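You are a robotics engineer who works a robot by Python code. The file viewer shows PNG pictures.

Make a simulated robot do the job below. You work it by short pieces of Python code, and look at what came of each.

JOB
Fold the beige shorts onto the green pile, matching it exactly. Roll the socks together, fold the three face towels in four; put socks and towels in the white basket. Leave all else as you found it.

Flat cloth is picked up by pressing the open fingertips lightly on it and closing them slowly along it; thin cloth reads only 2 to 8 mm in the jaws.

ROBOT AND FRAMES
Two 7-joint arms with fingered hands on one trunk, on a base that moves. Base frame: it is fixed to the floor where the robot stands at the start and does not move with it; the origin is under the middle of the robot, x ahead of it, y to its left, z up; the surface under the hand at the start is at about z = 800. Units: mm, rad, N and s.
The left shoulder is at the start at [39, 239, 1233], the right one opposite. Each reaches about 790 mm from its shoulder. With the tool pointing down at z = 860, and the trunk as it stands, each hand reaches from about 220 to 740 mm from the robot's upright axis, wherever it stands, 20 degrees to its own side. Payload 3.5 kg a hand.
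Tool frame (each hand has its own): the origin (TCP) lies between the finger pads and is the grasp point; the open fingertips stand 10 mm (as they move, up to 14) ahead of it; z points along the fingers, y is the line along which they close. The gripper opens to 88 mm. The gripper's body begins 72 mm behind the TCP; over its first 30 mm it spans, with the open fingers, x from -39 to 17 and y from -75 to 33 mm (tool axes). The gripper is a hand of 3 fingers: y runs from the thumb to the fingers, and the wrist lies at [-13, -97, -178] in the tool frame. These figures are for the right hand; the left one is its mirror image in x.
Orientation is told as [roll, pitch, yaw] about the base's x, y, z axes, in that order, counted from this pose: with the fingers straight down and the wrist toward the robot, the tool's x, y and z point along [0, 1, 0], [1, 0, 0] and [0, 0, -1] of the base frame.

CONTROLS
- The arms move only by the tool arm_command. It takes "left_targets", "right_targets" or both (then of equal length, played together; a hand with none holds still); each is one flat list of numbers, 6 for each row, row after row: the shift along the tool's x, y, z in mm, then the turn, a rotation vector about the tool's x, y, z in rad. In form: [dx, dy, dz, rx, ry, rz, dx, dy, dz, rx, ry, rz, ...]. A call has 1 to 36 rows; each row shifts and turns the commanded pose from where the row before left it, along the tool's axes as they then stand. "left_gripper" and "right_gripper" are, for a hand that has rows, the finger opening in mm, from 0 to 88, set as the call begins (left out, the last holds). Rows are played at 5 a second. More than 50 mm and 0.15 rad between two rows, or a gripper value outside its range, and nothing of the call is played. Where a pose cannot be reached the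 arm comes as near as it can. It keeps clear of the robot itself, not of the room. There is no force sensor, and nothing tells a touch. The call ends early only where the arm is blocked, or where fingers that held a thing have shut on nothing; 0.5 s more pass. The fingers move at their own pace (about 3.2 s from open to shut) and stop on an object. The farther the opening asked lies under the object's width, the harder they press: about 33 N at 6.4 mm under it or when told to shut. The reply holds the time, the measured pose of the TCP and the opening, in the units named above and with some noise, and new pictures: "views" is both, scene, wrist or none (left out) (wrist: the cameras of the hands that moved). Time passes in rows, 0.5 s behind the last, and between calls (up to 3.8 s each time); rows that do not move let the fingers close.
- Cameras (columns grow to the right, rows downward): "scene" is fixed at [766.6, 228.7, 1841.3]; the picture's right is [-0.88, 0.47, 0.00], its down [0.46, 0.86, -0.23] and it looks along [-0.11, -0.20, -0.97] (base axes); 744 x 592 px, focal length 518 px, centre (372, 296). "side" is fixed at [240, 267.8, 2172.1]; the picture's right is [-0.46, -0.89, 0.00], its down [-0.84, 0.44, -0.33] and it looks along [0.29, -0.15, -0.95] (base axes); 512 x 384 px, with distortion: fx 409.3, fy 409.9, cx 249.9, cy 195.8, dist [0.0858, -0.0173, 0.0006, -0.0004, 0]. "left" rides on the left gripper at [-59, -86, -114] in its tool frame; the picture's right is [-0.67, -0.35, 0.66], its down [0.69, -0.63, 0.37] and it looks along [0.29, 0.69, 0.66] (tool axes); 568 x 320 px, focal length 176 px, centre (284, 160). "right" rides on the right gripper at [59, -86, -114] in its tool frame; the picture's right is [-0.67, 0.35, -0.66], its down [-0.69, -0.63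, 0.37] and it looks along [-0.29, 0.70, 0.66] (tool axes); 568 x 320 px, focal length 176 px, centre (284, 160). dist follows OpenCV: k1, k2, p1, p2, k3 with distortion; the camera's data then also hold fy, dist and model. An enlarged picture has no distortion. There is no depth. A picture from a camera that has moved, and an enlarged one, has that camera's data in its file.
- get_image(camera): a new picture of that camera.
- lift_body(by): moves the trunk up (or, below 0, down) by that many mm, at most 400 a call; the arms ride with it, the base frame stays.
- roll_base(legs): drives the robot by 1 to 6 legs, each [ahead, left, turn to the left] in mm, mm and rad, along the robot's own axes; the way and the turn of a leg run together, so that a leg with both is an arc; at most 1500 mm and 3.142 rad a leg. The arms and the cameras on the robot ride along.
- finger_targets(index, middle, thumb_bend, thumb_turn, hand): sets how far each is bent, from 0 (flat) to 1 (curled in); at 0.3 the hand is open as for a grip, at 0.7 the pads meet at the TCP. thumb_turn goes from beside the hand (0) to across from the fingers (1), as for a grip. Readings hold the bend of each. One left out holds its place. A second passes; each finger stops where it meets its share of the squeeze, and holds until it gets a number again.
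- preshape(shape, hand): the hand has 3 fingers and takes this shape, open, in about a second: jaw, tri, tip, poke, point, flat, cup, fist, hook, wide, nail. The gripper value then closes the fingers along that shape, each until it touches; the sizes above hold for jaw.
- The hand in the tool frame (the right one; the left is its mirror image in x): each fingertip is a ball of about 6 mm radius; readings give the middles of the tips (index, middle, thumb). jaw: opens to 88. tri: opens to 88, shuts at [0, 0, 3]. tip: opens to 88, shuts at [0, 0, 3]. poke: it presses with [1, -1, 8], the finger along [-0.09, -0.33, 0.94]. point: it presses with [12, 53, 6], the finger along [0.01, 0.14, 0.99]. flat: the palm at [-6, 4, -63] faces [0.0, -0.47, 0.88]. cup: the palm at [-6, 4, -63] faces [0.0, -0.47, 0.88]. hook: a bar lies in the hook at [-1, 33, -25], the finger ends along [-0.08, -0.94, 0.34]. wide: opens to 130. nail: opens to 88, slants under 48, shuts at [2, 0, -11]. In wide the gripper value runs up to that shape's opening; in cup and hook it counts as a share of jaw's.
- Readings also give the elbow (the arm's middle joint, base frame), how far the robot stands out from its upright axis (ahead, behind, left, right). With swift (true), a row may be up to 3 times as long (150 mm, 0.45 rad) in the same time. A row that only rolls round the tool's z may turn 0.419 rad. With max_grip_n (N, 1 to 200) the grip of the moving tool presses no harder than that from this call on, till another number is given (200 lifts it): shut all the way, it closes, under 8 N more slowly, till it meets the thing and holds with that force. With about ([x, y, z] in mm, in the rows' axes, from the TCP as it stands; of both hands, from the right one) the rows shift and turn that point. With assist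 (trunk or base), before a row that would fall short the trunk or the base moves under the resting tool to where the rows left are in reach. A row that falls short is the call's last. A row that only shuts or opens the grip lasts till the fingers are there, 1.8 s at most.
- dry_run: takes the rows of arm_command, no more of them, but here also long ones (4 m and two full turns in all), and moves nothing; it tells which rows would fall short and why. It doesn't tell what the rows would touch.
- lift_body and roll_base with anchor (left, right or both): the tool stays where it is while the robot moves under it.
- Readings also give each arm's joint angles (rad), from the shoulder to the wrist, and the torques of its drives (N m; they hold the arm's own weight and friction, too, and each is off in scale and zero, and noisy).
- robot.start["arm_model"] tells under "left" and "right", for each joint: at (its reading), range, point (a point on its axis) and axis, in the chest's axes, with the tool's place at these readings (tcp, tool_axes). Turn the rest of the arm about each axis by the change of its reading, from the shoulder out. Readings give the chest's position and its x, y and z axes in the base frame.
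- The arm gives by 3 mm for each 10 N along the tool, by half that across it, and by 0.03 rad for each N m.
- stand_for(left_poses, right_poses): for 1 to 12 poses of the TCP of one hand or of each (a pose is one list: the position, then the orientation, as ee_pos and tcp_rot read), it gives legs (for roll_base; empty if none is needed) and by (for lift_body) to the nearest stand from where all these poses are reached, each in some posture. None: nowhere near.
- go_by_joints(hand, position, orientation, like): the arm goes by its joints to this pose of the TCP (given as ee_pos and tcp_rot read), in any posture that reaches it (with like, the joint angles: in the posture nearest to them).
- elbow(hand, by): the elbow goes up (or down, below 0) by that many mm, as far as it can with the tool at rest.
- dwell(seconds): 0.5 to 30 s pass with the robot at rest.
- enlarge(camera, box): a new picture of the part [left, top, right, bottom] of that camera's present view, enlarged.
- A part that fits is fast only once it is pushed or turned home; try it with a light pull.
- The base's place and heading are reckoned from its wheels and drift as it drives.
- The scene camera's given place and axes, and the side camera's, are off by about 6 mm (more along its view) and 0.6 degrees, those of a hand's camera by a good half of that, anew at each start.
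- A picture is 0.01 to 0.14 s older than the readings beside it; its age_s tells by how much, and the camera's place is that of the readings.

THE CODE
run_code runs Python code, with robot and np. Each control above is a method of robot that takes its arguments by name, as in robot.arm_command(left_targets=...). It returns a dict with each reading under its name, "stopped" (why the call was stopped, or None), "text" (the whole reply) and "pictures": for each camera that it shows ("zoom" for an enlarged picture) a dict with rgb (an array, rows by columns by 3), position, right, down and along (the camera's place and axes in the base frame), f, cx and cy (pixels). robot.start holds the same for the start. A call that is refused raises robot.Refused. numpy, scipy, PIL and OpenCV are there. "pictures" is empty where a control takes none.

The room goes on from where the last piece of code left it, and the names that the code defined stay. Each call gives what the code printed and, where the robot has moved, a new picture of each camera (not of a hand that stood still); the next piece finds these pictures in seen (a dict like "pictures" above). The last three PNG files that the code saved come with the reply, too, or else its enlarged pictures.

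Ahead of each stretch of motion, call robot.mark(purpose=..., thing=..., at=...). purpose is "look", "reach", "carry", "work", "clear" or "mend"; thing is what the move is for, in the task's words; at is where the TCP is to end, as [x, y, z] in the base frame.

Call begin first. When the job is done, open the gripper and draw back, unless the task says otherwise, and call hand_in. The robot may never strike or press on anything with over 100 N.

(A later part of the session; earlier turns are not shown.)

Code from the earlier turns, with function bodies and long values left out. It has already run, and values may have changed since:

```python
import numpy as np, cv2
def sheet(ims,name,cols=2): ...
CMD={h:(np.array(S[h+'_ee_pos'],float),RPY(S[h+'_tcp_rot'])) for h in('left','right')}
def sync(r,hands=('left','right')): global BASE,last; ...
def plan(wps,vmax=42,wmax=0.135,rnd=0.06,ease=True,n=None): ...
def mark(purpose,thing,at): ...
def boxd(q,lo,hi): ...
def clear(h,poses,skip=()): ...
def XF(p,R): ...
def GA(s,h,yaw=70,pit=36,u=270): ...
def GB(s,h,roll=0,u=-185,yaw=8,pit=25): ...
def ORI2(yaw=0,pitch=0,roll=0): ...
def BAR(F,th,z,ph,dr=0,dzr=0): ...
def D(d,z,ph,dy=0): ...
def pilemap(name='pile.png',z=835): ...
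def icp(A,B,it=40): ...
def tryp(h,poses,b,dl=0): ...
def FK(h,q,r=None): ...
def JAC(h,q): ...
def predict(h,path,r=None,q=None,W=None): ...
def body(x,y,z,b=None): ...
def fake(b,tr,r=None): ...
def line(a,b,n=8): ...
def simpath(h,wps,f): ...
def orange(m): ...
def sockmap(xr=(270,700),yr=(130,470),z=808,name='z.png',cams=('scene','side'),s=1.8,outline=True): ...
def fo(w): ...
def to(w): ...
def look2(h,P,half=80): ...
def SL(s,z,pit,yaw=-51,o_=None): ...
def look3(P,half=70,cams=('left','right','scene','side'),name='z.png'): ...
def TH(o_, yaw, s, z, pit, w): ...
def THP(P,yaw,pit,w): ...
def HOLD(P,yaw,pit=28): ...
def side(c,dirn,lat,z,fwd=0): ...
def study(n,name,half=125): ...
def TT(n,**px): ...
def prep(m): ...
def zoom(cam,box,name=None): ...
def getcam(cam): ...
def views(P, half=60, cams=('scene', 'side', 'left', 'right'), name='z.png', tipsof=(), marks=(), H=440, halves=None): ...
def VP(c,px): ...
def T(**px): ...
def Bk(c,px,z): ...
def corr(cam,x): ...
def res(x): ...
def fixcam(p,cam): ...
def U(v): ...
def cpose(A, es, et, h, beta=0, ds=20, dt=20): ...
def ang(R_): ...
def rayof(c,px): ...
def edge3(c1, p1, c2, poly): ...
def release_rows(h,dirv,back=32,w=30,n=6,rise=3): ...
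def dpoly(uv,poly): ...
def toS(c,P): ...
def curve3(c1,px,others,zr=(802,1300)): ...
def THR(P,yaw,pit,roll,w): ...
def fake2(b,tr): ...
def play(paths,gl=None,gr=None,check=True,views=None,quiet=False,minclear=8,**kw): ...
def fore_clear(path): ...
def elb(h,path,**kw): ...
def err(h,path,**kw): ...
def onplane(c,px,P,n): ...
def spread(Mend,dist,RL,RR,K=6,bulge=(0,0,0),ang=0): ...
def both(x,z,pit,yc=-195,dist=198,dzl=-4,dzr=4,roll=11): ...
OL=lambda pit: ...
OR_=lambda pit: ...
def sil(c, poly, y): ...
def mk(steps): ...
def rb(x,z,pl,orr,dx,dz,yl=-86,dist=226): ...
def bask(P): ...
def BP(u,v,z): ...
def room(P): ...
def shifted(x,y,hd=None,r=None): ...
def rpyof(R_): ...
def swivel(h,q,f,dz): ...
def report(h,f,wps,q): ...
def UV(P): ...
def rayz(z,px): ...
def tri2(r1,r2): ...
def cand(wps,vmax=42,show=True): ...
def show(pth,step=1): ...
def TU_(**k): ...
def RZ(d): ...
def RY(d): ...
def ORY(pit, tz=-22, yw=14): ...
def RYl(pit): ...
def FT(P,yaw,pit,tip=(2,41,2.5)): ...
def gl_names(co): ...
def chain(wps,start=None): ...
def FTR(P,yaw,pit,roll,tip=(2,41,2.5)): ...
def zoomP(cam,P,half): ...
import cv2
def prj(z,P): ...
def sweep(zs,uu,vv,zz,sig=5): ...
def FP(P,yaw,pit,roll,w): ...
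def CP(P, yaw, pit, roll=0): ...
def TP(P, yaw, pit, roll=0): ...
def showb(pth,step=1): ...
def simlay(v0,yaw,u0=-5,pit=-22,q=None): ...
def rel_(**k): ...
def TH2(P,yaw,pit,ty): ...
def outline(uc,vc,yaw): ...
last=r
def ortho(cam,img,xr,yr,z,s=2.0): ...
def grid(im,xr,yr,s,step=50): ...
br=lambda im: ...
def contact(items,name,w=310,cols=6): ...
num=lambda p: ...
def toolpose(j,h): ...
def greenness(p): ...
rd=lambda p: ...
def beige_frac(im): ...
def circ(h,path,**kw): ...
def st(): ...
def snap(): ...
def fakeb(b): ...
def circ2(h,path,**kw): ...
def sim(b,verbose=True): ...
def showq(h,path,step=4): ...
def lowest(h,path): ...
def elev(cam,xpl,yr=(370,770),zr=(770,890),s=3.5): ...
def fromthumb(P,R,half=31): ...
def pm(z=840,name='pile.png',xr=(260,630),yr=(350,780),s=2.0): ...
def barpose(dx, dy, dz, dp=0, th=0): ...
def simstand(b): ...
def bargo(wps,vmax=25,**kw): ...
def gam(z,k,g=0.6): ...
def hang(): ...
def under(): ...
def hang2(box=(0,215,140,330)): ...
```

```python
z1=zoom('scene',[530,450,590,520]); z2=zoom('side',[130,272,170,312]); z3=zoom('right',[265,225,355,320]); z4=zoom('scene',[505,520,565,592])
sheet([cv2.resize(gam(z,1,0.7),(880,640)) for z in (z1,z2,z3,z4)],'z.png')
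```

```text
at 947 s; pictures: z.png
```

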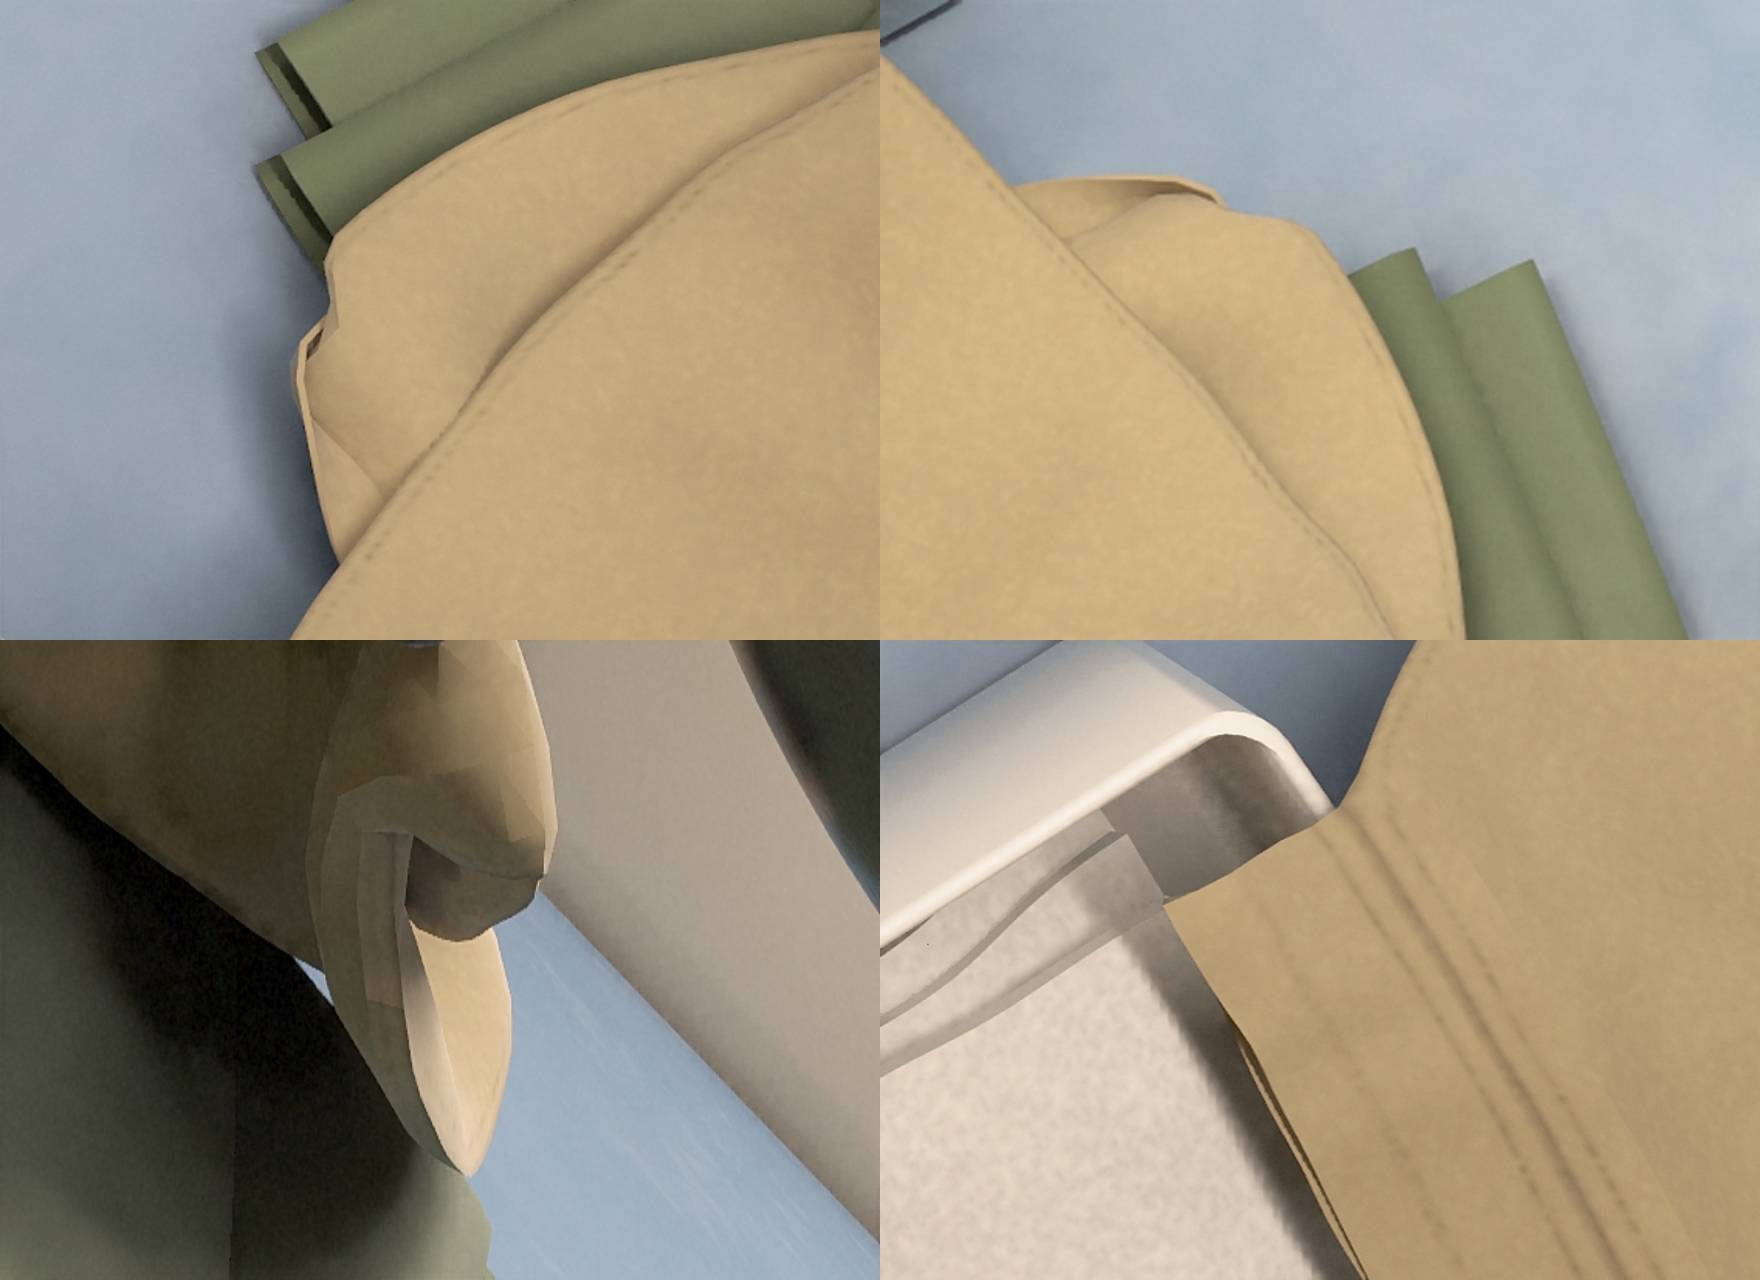

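```python
r=bargo([(78,74,26,0),(48,74,13,-2)],vmax=[14,10])
under(); pm(840,xr=(280,650),yr=(400,780),s=2.2)
```

```text
left 9 ({'wall': 33, 'table': 127, 'pile': 99}, 'marg', [1.49, 0.93, 2.18, 1.19, 2.75, 2.33, 2.65], 'dist', 504, 514) 0.3 (20, 5, 'cam', 'table')
right 9 ({'wall': 359, 'table': 61, 'pile': 83}, 'marg', [1.9, 0.33, 1.32, 1.02, 2.05, 1.47, 0.61], 'dist', 506, 537) 0.3 (23, 8, 'ring', 'table')
Traceback (most recent call last):
  File "code482", line 1, in <module>
    r=bargo([(78,74,26,0),(48,74,13,-2)],vmax=[14,10])
  File "code458", line 7, in bargo
    r=play(P,**kw)
  File "code234", line 9, in play
    if e[-1][0][1][0]<minclear: raise RuntimeError('clearance %s %s'%(h,e))
                                ^^^^^^^^^^^^^^^^^^^^^^^^^^^^^^^^^^^^^^^^^^^
RuntimeError: clearance right ('elbow end', [301.0, 128.0, 951.0], 'q', [0.75, -0.07, -1.25, 1.05, -0.81, -1.39, 2.39], 'min clear', [('pile', (2, 3, 'w')), ('table', (26, 5, 'w'))])
at 947 s; pictures: none, as the robot has not moved
```

```python
pp=chain([barpose(*a)[1] for a in [(78,74,26,0),(48,74,13,-2),(25,74,12,-2),(-25,66,16,0)]],CMD['right'])
print(min(boxd(J[5],(318,430,800),(595,745,830))-55 for q,J in predict('right',pp)))
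r=bargo([(78,74,26,0),(48,74,13,-2)],vmax=[14,10],minclear=-10)
under(); pm(840,xr=(280,650),yr=(400,780),s=2.2)
```

```text
29.343423055026832
left 9 ({'wall': 33, 'table': 127, 'pile': 99}, 'marg', [1.49, 0.93, 2.18, 1.19, 2.75, 2.33, 2.65], 'dist', 504, 514) 0.3 (20, 5, 'cam', 'table')
right 9 ({'wall': 359, 'table': 61, 'pile': 83}, 'marg', [1.9, 0.33, 1.32, 1.02, 2.05, 1.47, 0.61], 'dist', 506, 537) 0.3 (23, 8, 'ring', 'table')
t 948.9 stopped None base [24.5, 129.7, 0.629] chest [25.0, 134.1, 1190.8]
left [360.9, 691.0, 854.3] err [ 0.5 -0.1  0.2] rpy [  8.1 -62.8   6.8] w 0.0 elbow [-82.0, 525.0, 940.0] tips [[-11.7, 4.1, 3.8], [9.1, 6.2, 5.6], [-1.2, -10.9, 4.9]]
right [367.1, 541.2, 853.2] err [ 0.8 -0.3  0.1] rpy [ 11.6 -58.8  34.2] w 0.0 elbow [313.0, 132.0, 960.0] tips [[7.4, 2.7, 3.5], [-9.7, 5.6, 2.9], [-0.4, -10.1, 3.4]]
[8.37, 5.58, 3.56, 3.42, 0.01, 0.47, -0.13] [7.0, -2.91, 2.93, 3.82, -0.51, -0.24, 0.25]
at 950 s; pictures: scene, right, left, side, z.png, pile.png
```

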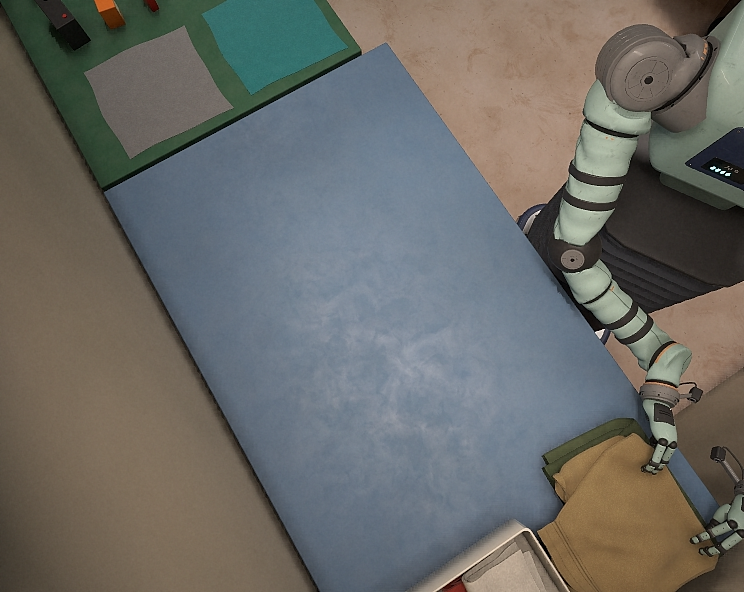

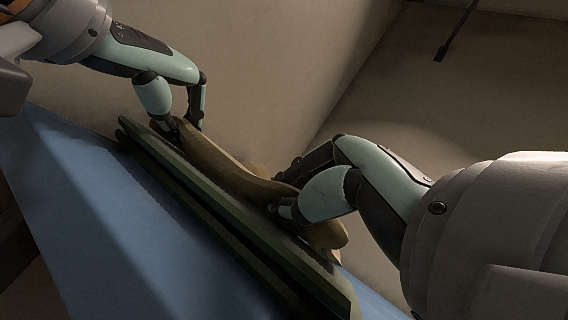

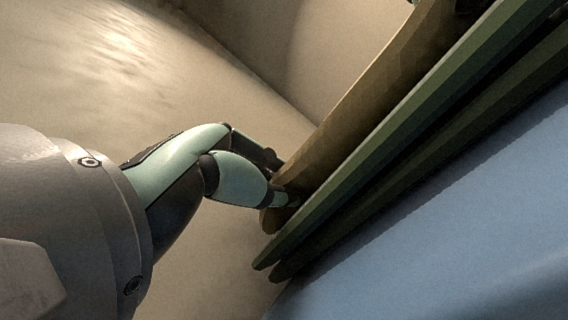

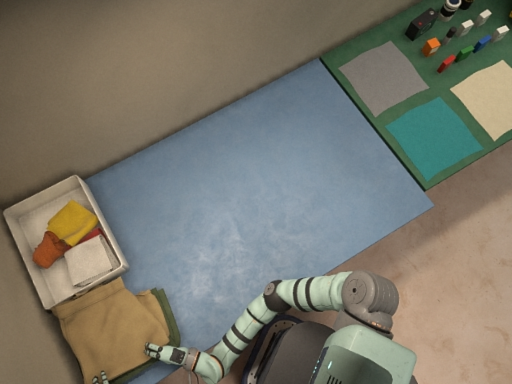

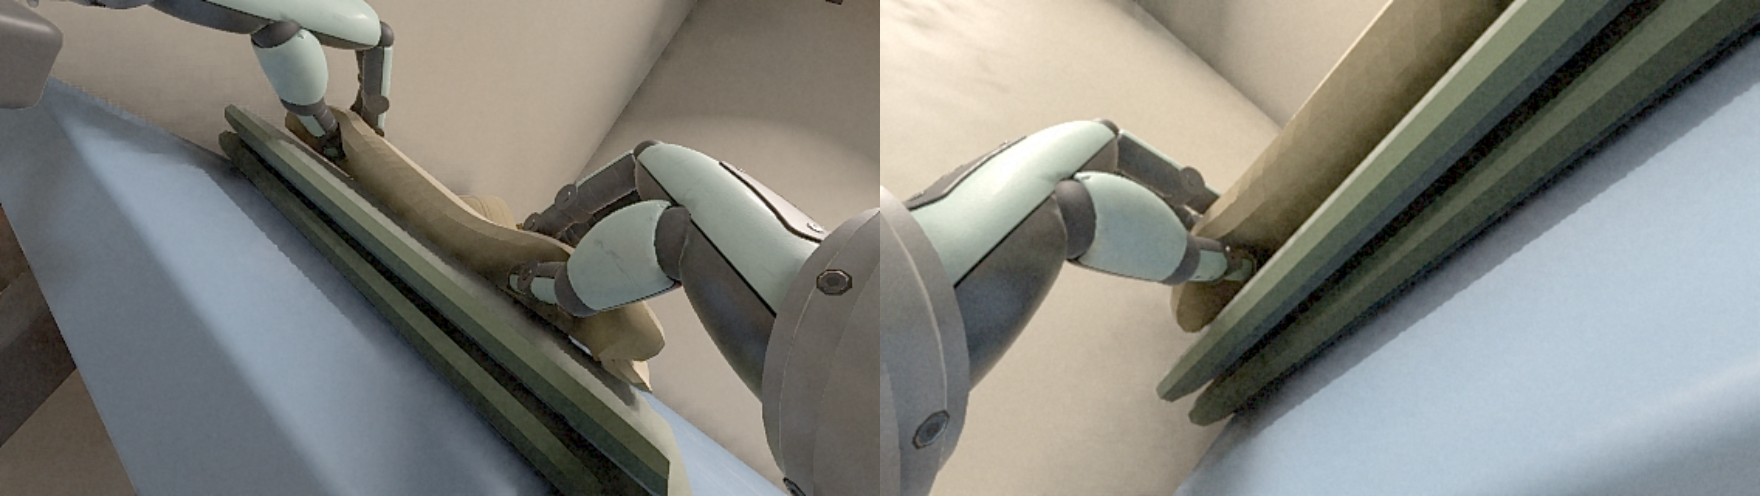

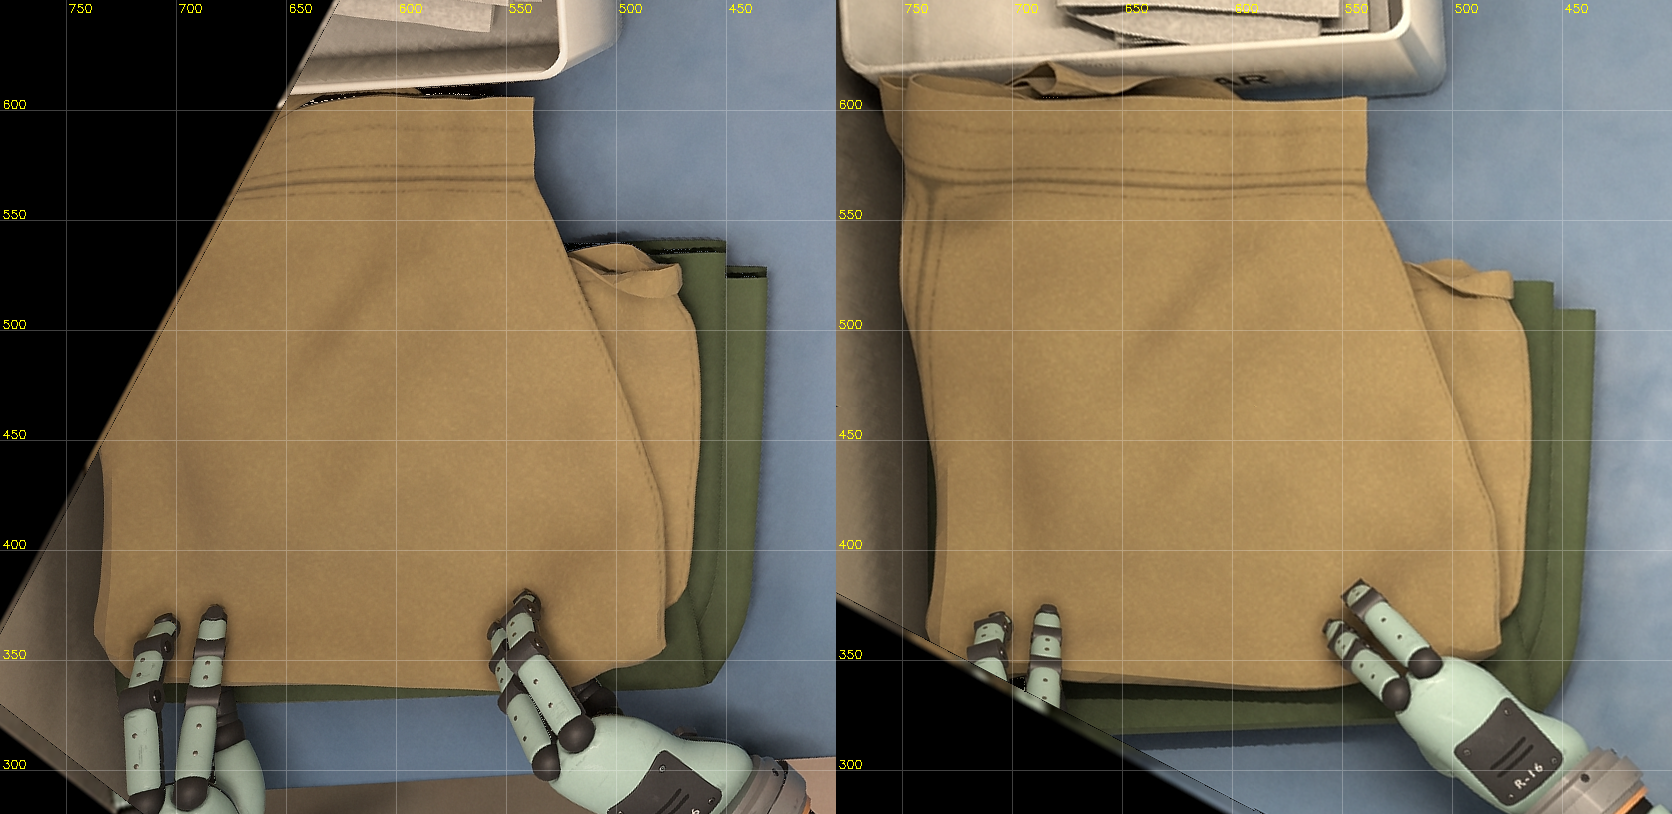

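```python
r=bargo([(33,73,11,-2)],vmax=6,minclear=-10)
pm(840,name='pile0.png',xr=(280,650),yr=(400,780),s=2.2)
a=zoom('side',[45,270,135,330]); b=zoom('scene',[525,450,600,592])
sheet([gam(a,1.9,0.8),gam(b,1.2,0.8)],'z.png')
```

```text
left 5 ({'wall': 36, 'table': 131, 'pile': 107}, 'marg', [1.45, 0.94, 2.22, 1.19, 2.82, 2.32, 2.77], 'dist', 508, 513) 0.1 (18, 3, 'thumb', 'table')
right 5 ({'wall': 362, 'table': 61, 'pile': 81}, 'marg', [1.94, 0.32, 1.23, 1.02, 2.17, 1.37, 0.55], 'dist', 537, 537) 0.0 (21, 3, 'thumb', 'table')
t 951.0 stopped None base [24.5, 129.7, 0.629] chest [24.8, 134.2, 1190.7]
left [346.0, 690.6, 852.3] err [0.6 0.5 0.2] rpy [  8.2 -62.8   6.8] w 0.0 elbow [-96.0, 524.0, 940.0] tips [[-11.7, 4.1, 3.8], [9.1, 6.2, 5.6], [-1.2, -10.9, 4.9]]
right [352.4, 540.4, 851.2] err [ 1.1 -0.1  0.1] rpy [ 11.6 -58.9  34.2] w 0.0 elbow [315.0, 141.0, 967.0] tips [[7.4, 2.7, 3.5], [-9.7, 5.6, 2.9], [-0.4, -10.1, 3.4]]
[7.0, 5.84, 3.47, 3.55, 0.07, 0.3, -0.14] [6.85, -2.57, 3.07, 3.93, -0.54, -0.29, 0.23]
at 953 s; pictures: scene, right, left, side, pile0.png, z.png
```

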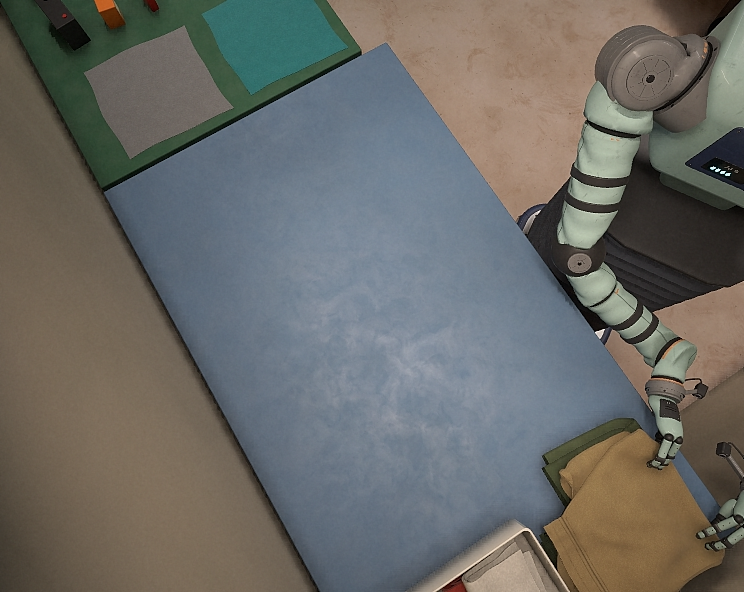

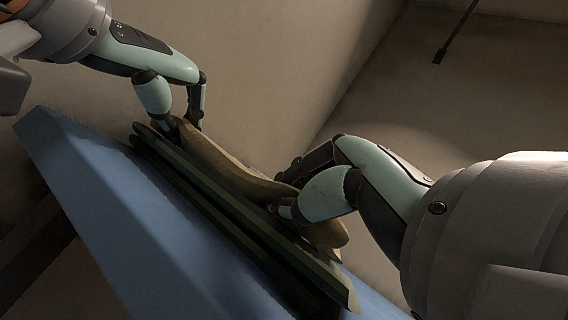

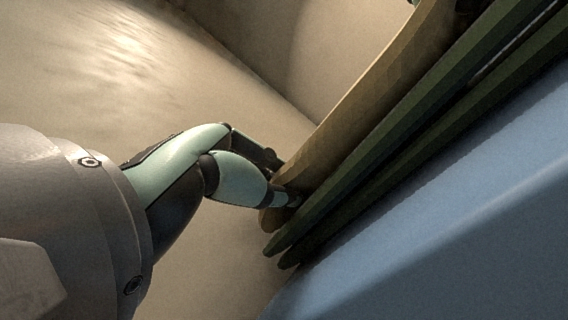

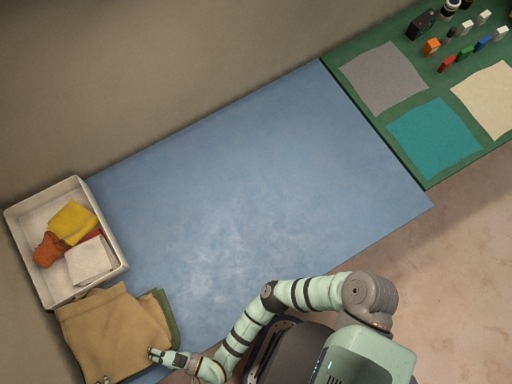

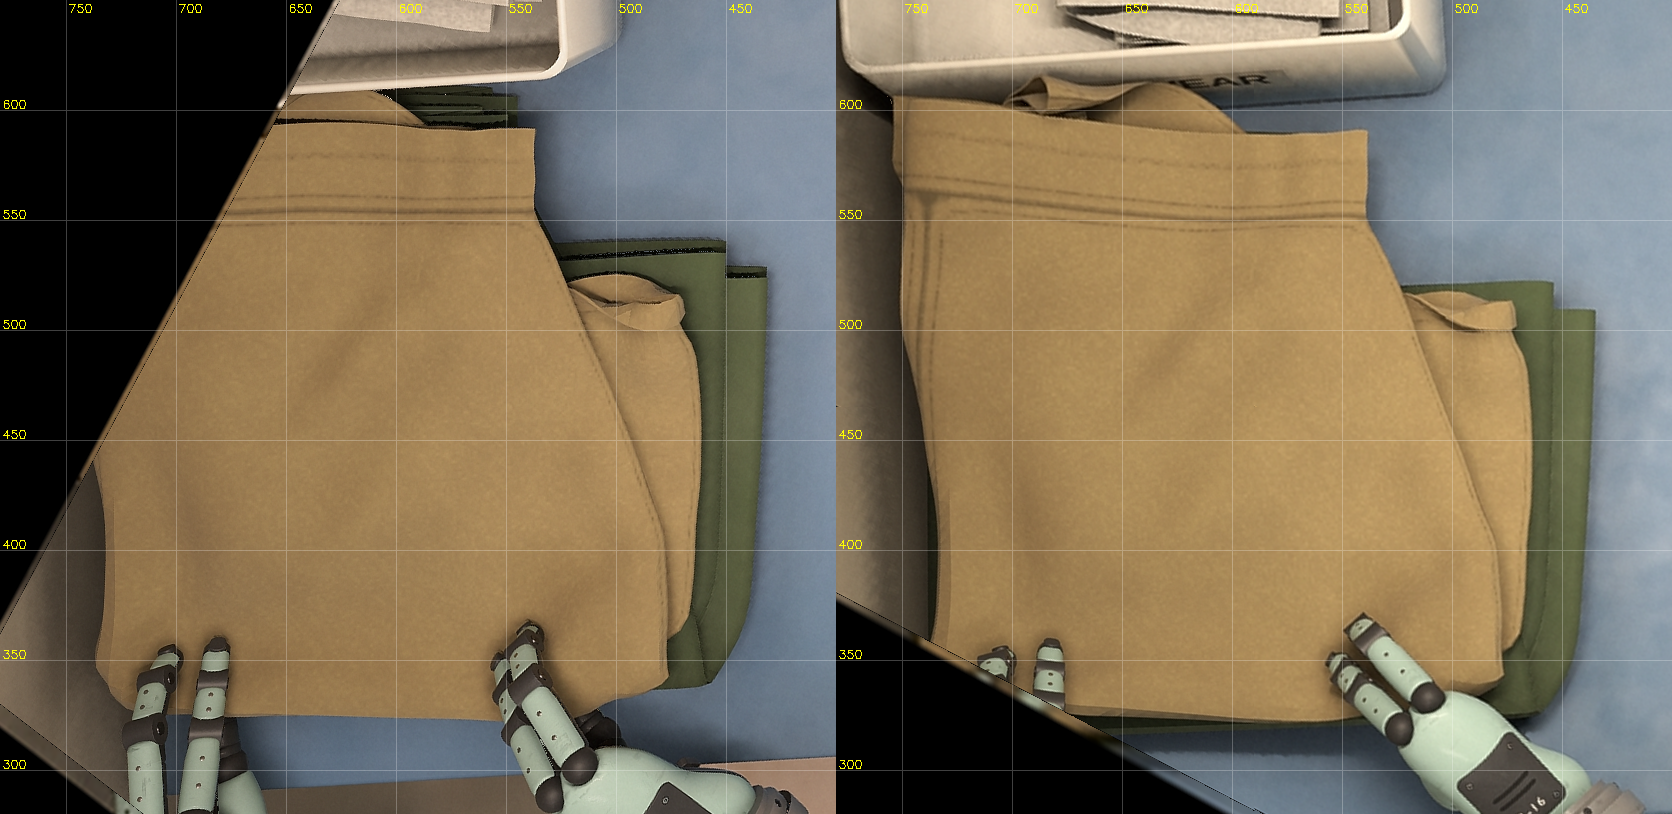

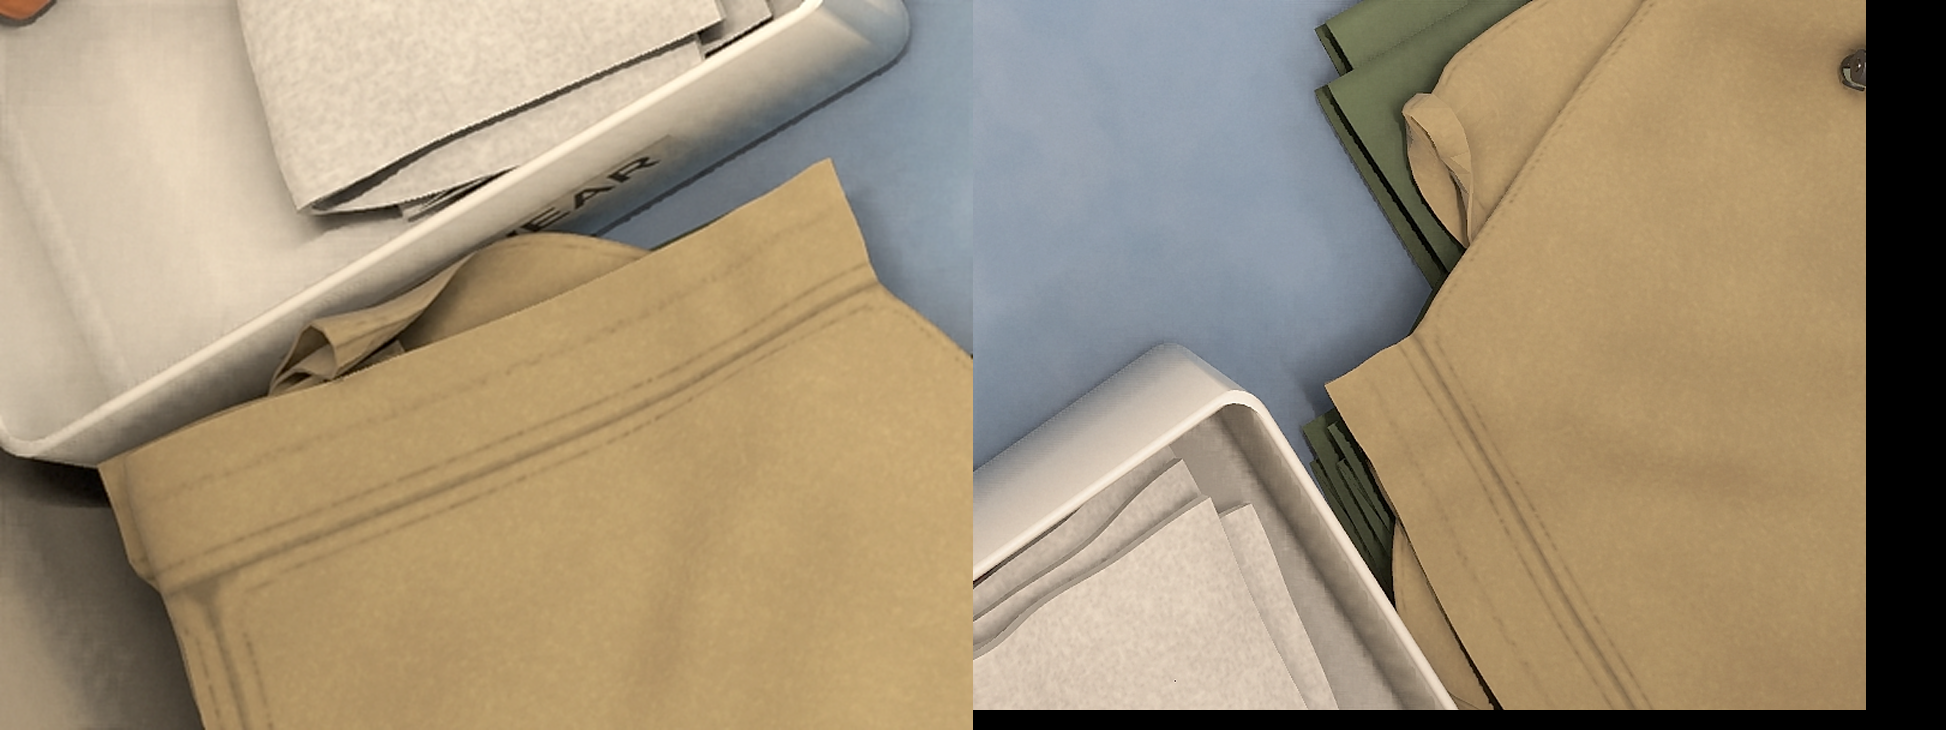

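```python
r=bargo([(-24,52,9,-2)],vmax=12,minclear=-10)
pm(838,name='pile0.png',xr=(240,630),yr=(400,780),s=2.2)
a=zoom('side',[55,285,135,345]); b=zoom('scene',[545,490,635,592])
sheet([gam(a,1.9,0.8),gam(b,1.25,0.8)],'z.png')
```

```text
left 7 ({'wall': 26, 'table': 137, 'pile': 113}, 'marg', [1.26, 0.97, 2.23, 1.05, 2.81, 2.33, 2.77], 'dist', 476, 506) 0.3 (18, 1, 'thumb', 'table')
right 7 ({'wall': 362, 'table': 65, 'pile': 82}, 'marg', [1.9, 0.3, 1.1, 1.03, 2.28, 1.17, 0.49], 'dist', 524, 536) 0.3 (20, 2, 'thumb', 'table')
t 958.9 stopped None base [24.5, 129.7, 0.629] chest [24.4, 134.1, 1190.7]
left [288.5, 669.3, 850.2] err [0.1 0.2 0.1] rpy [  8.2 -62.8   6.8] w 0.0 elbow [-154.0, 505.0, 938.0] tips [[-11.7, 4.1, 3.8], [9.1, 6.2, 5.6], [-0.4, -9.6, 5.0]]
right [295.6, 519.0, 849.1] err [ 1.3 -0.5  0. ] rpy [ 11.6 -58.8  34.2] w 0.0 elbow [289.0, 126.0, 947.0] tips [[7.4, 2.7, 3.5], [-9.7, 5.6, 2.9], [-0.4, -10.1, 3.4]]
[5.38, 5.79, 3.7, 3.34, -0.01, 0.42, -0.09] [6.08, -3.98, 2.41, 4.37, -0.67, -0.28, 0.3]
at 961 s; pictures: scene, right, left, side, pile0.png, z.png
```

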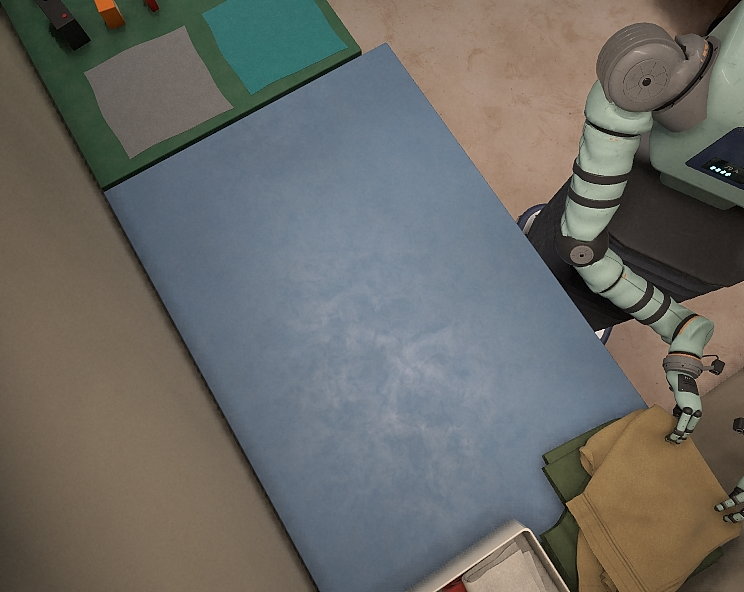

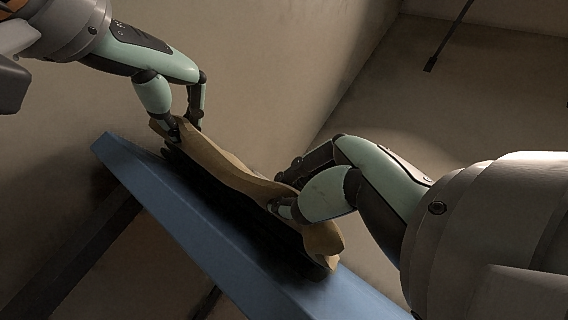

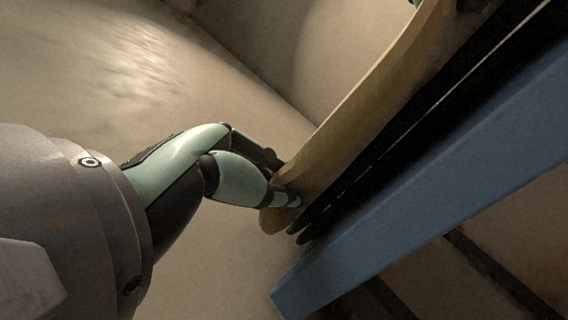

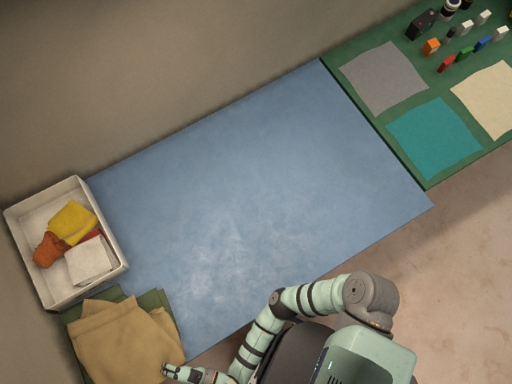

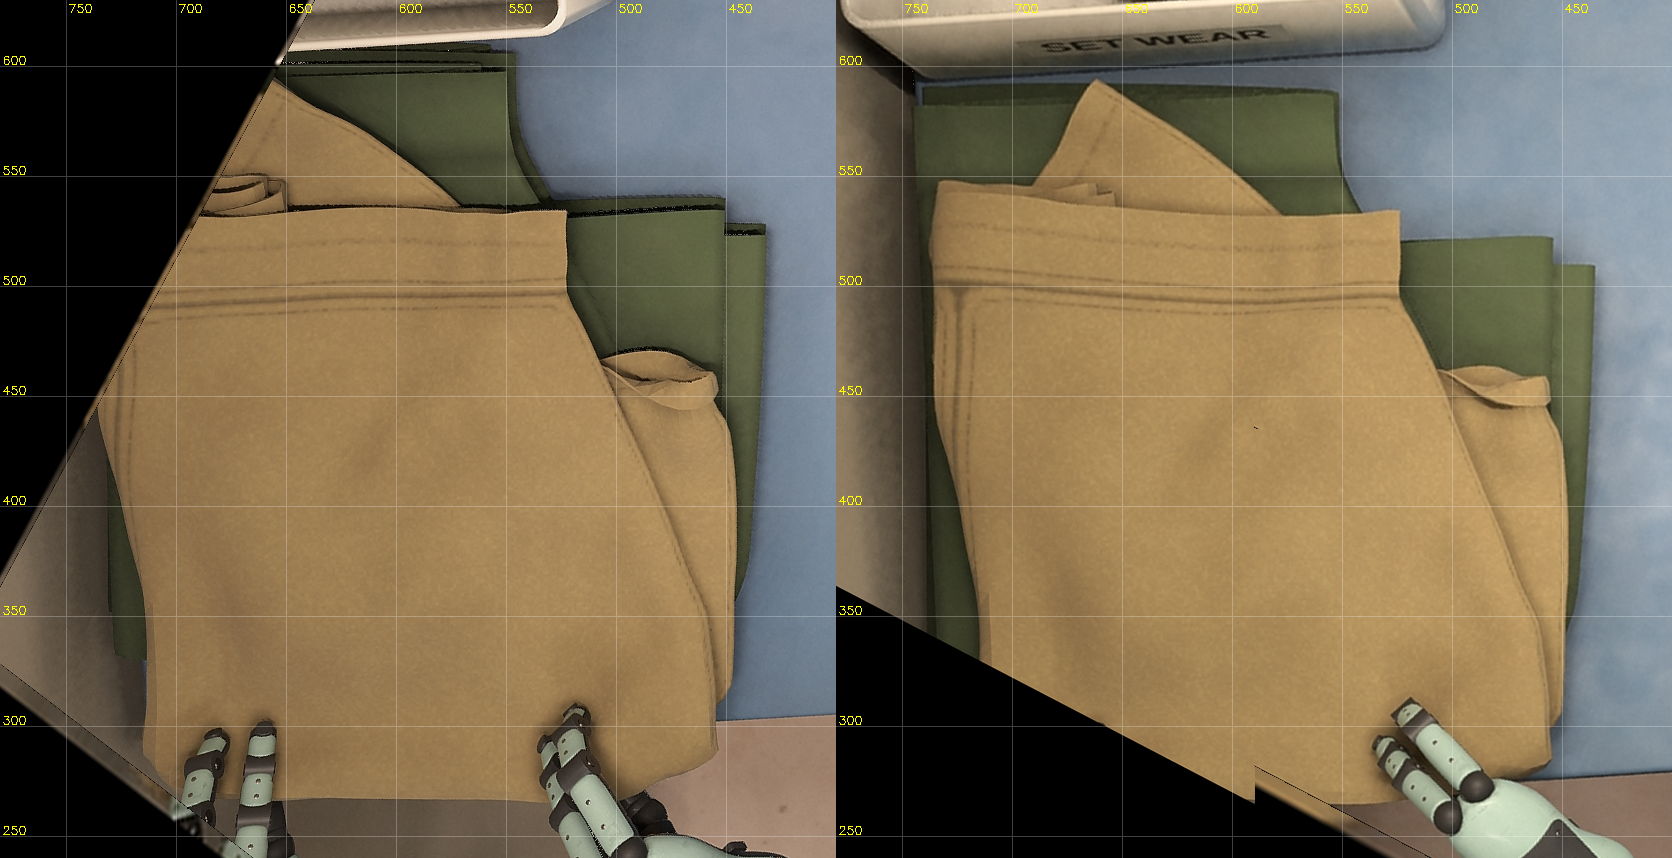

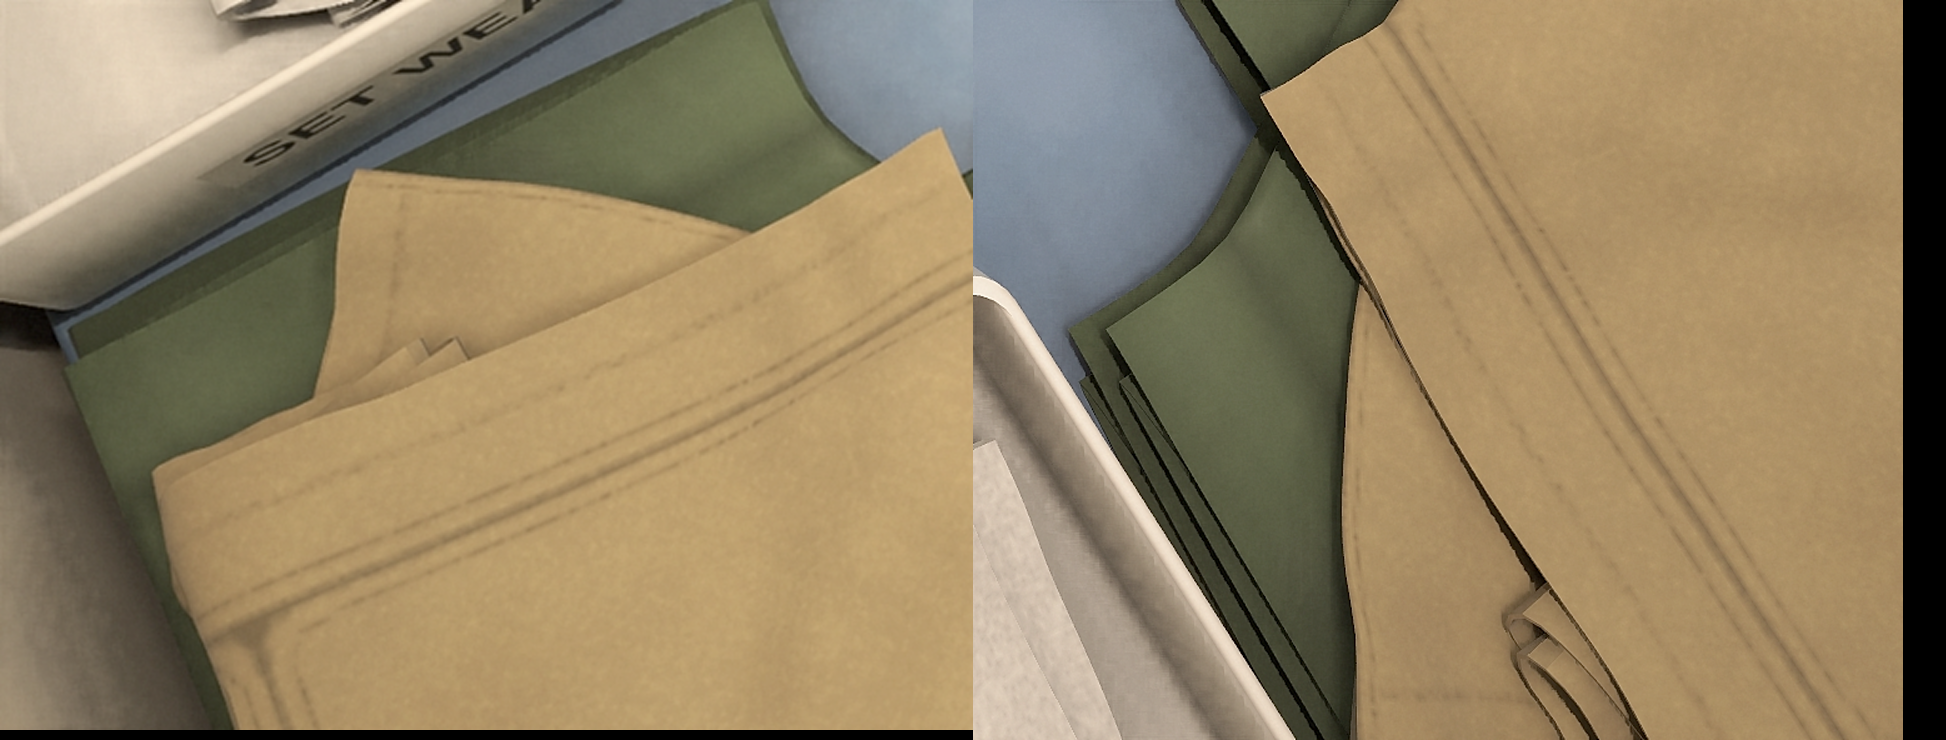

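```python
def safe(P,wall=8,marg=0.2,pile=15,cl=6):
    for h in P:
        c=circ2(h,P[h]); e=err(h,P[h]); k=clear(h,P[h]); print(h,len(P[h]),c,e,k)
        if c[0]['wall']<wall or c[0]['pile']<pile or c[0]['table']<pile or min(c[2])<marg or e>3 or k[0]<cl: raise RuntimeError('unsafe')
def run(P,chk={},**kw):
    safe(P,**chk); r=play(P,minclear=-30,**kw)
    if r['stopped']: sync(last)
    for h in P: print(h,'tq',last[h+'_joint torques'],'q',last[h+'_joint angles'])
    return r
pl,Rl=CMD['left']; pr,Rr_=CMD['right']
mark('mend','beige shorts',[400,700,925])
rel={'left':[(pl+[0,0,-1.0*i],Rl) for i in range(1,6)],'right':[(pr+[0,0,-1.0*i],Rr_) for i in range(1,6)]}
r=run(rel,gl=44,gr=44)
HL=ORI2(26,8,12); HR=ORI2(36,8,4)
P=plan({'left':[(pl+[-48,-8,-2],Rl),(pl+[-30,0,55],ORI2(12,50,10)),(np.array([395,695,925.]),HL)],
        'right':[(pr+[-46,-24,-2],Rr_),(pr+[-28,-15,55],ORI2(35,46,10)),(np.array([405,535,925.]),HR)]},vmax=[16,24,30],wmax=0.11)
r=run(P)
pm(838,xr=(240,630),yr=(400,780),s=2.2)
```

```text
left 5 ({'wall': 27, 'table': 157, 'pile': 137}, 'marg', [1.26, 1.01, 2.27, 1.06, 2.81, 2.31, 2.79], 'dist', 477, 480) 0.1 (38, 4, 'thumb', 'table')
right 5 ({'wall': 371, 'table': 77, 'pile': 92}, 'marg', [1.89, 0.29, 1.11, 1.09, 2.25, 1.19, 0.53], 'dist', 525, 527) 0.1 (31, 4, 'thumb', 'table')
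t 962.6 stopped None base [24.5, 129.7, 0.629] chest [23.9, 133.9, 1190.7]
left [288.1, 668.4, 844.8] err [-0.3 -0.7 -0.3] rpy [  8.3 -62.8   6.6] w 44.2 elbow [-152.0, 504.0, 937.0] tips [[-5.6, 27.8, 3.6], [9.2, 28.3, 2.6], [-0.3, -29.7, 1.3]]
right [294.4, 519.2, 843.7] err [ 0.1 -0.3 -0.4] rpy [ 11.6 -58.8  34.2] w 42.5 elbow [286.0, 127.0, 946.0] tips [[5.0, 27.6, 4.4], [-8.7, 28.0, 2.7], [0.1, -29.0, 3.0]]
left tq [6.13, 4.7, 3.59, 4.15, 0.1, 0.49, -0.08] q [0.108, 0.613, -0.291, 1.456, 0.045, 0.541, 0.209]
right tq [6.09, -3.36, 2.93, 3.89, -0.51, -0.47, 0.25] q [0.73, -0.108, -1.45, 1.14, -0.616, -1.676, 2.463]
left 15 ({'wall': 8, 'table': 159, 'pile': 138}, 'marg', [1.11, 0.93, 2.22, 0.59, 2.12, 1.38, 2.29], 'dist', 383, 478) 0.4 (30, 14, 'knuckle', 'wallL')
right 15 ({'wall': 335, 'table': 73, 'pile': 93}, 'marg', [1.8, 0.28, 1.08, 0.92, 2.23, 1.1, 0.53], 'dist', 452, 526) 0.4 (34, 0, 'thumb', 'table')
t 966.4 stopped None base [24.5, 129.7, 0.629] chest [25.2, 134.4, 1191.4]
left [394.5, 695.2, 925.3] err [-0.5  0.2  0.3] rpy [12.  -8.2 25.9] w 44.2 elbow [24.0, 571.0, 1004.0] tips [[-5.6, 27.8, 3.6], [9.2, 28.3, 2.6], [-0.9, -27.8, 1.9]]
right [405.2, 535.2, 925.6] err [0.2 0.2 0.6] rpy [ 4.1 -8.1 35.9] w 42.5 elbow [373.0, 165.0, 1029.0] tips [[5.0, 27.6, 4.4], [-8.7, 28.0, 2.7], [0.1, -29.0, 3.0]]
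left tq [13.32, 3.3, 4.1, 3.16, -0.24, 0.36, -0.12] q [0.757, 0.541, -0.346, 1.534, 0.747, -1.487, 0.716]
right tq [8.78, -0.25, 3.31, 3.9, -0.42, 0.11, 0.22] q [1.072, 0.038, -0.853, 1.361, 0.649, -1.772, 1.709]
at 966 s; pictures: scene, right, left, side, pile.png
```

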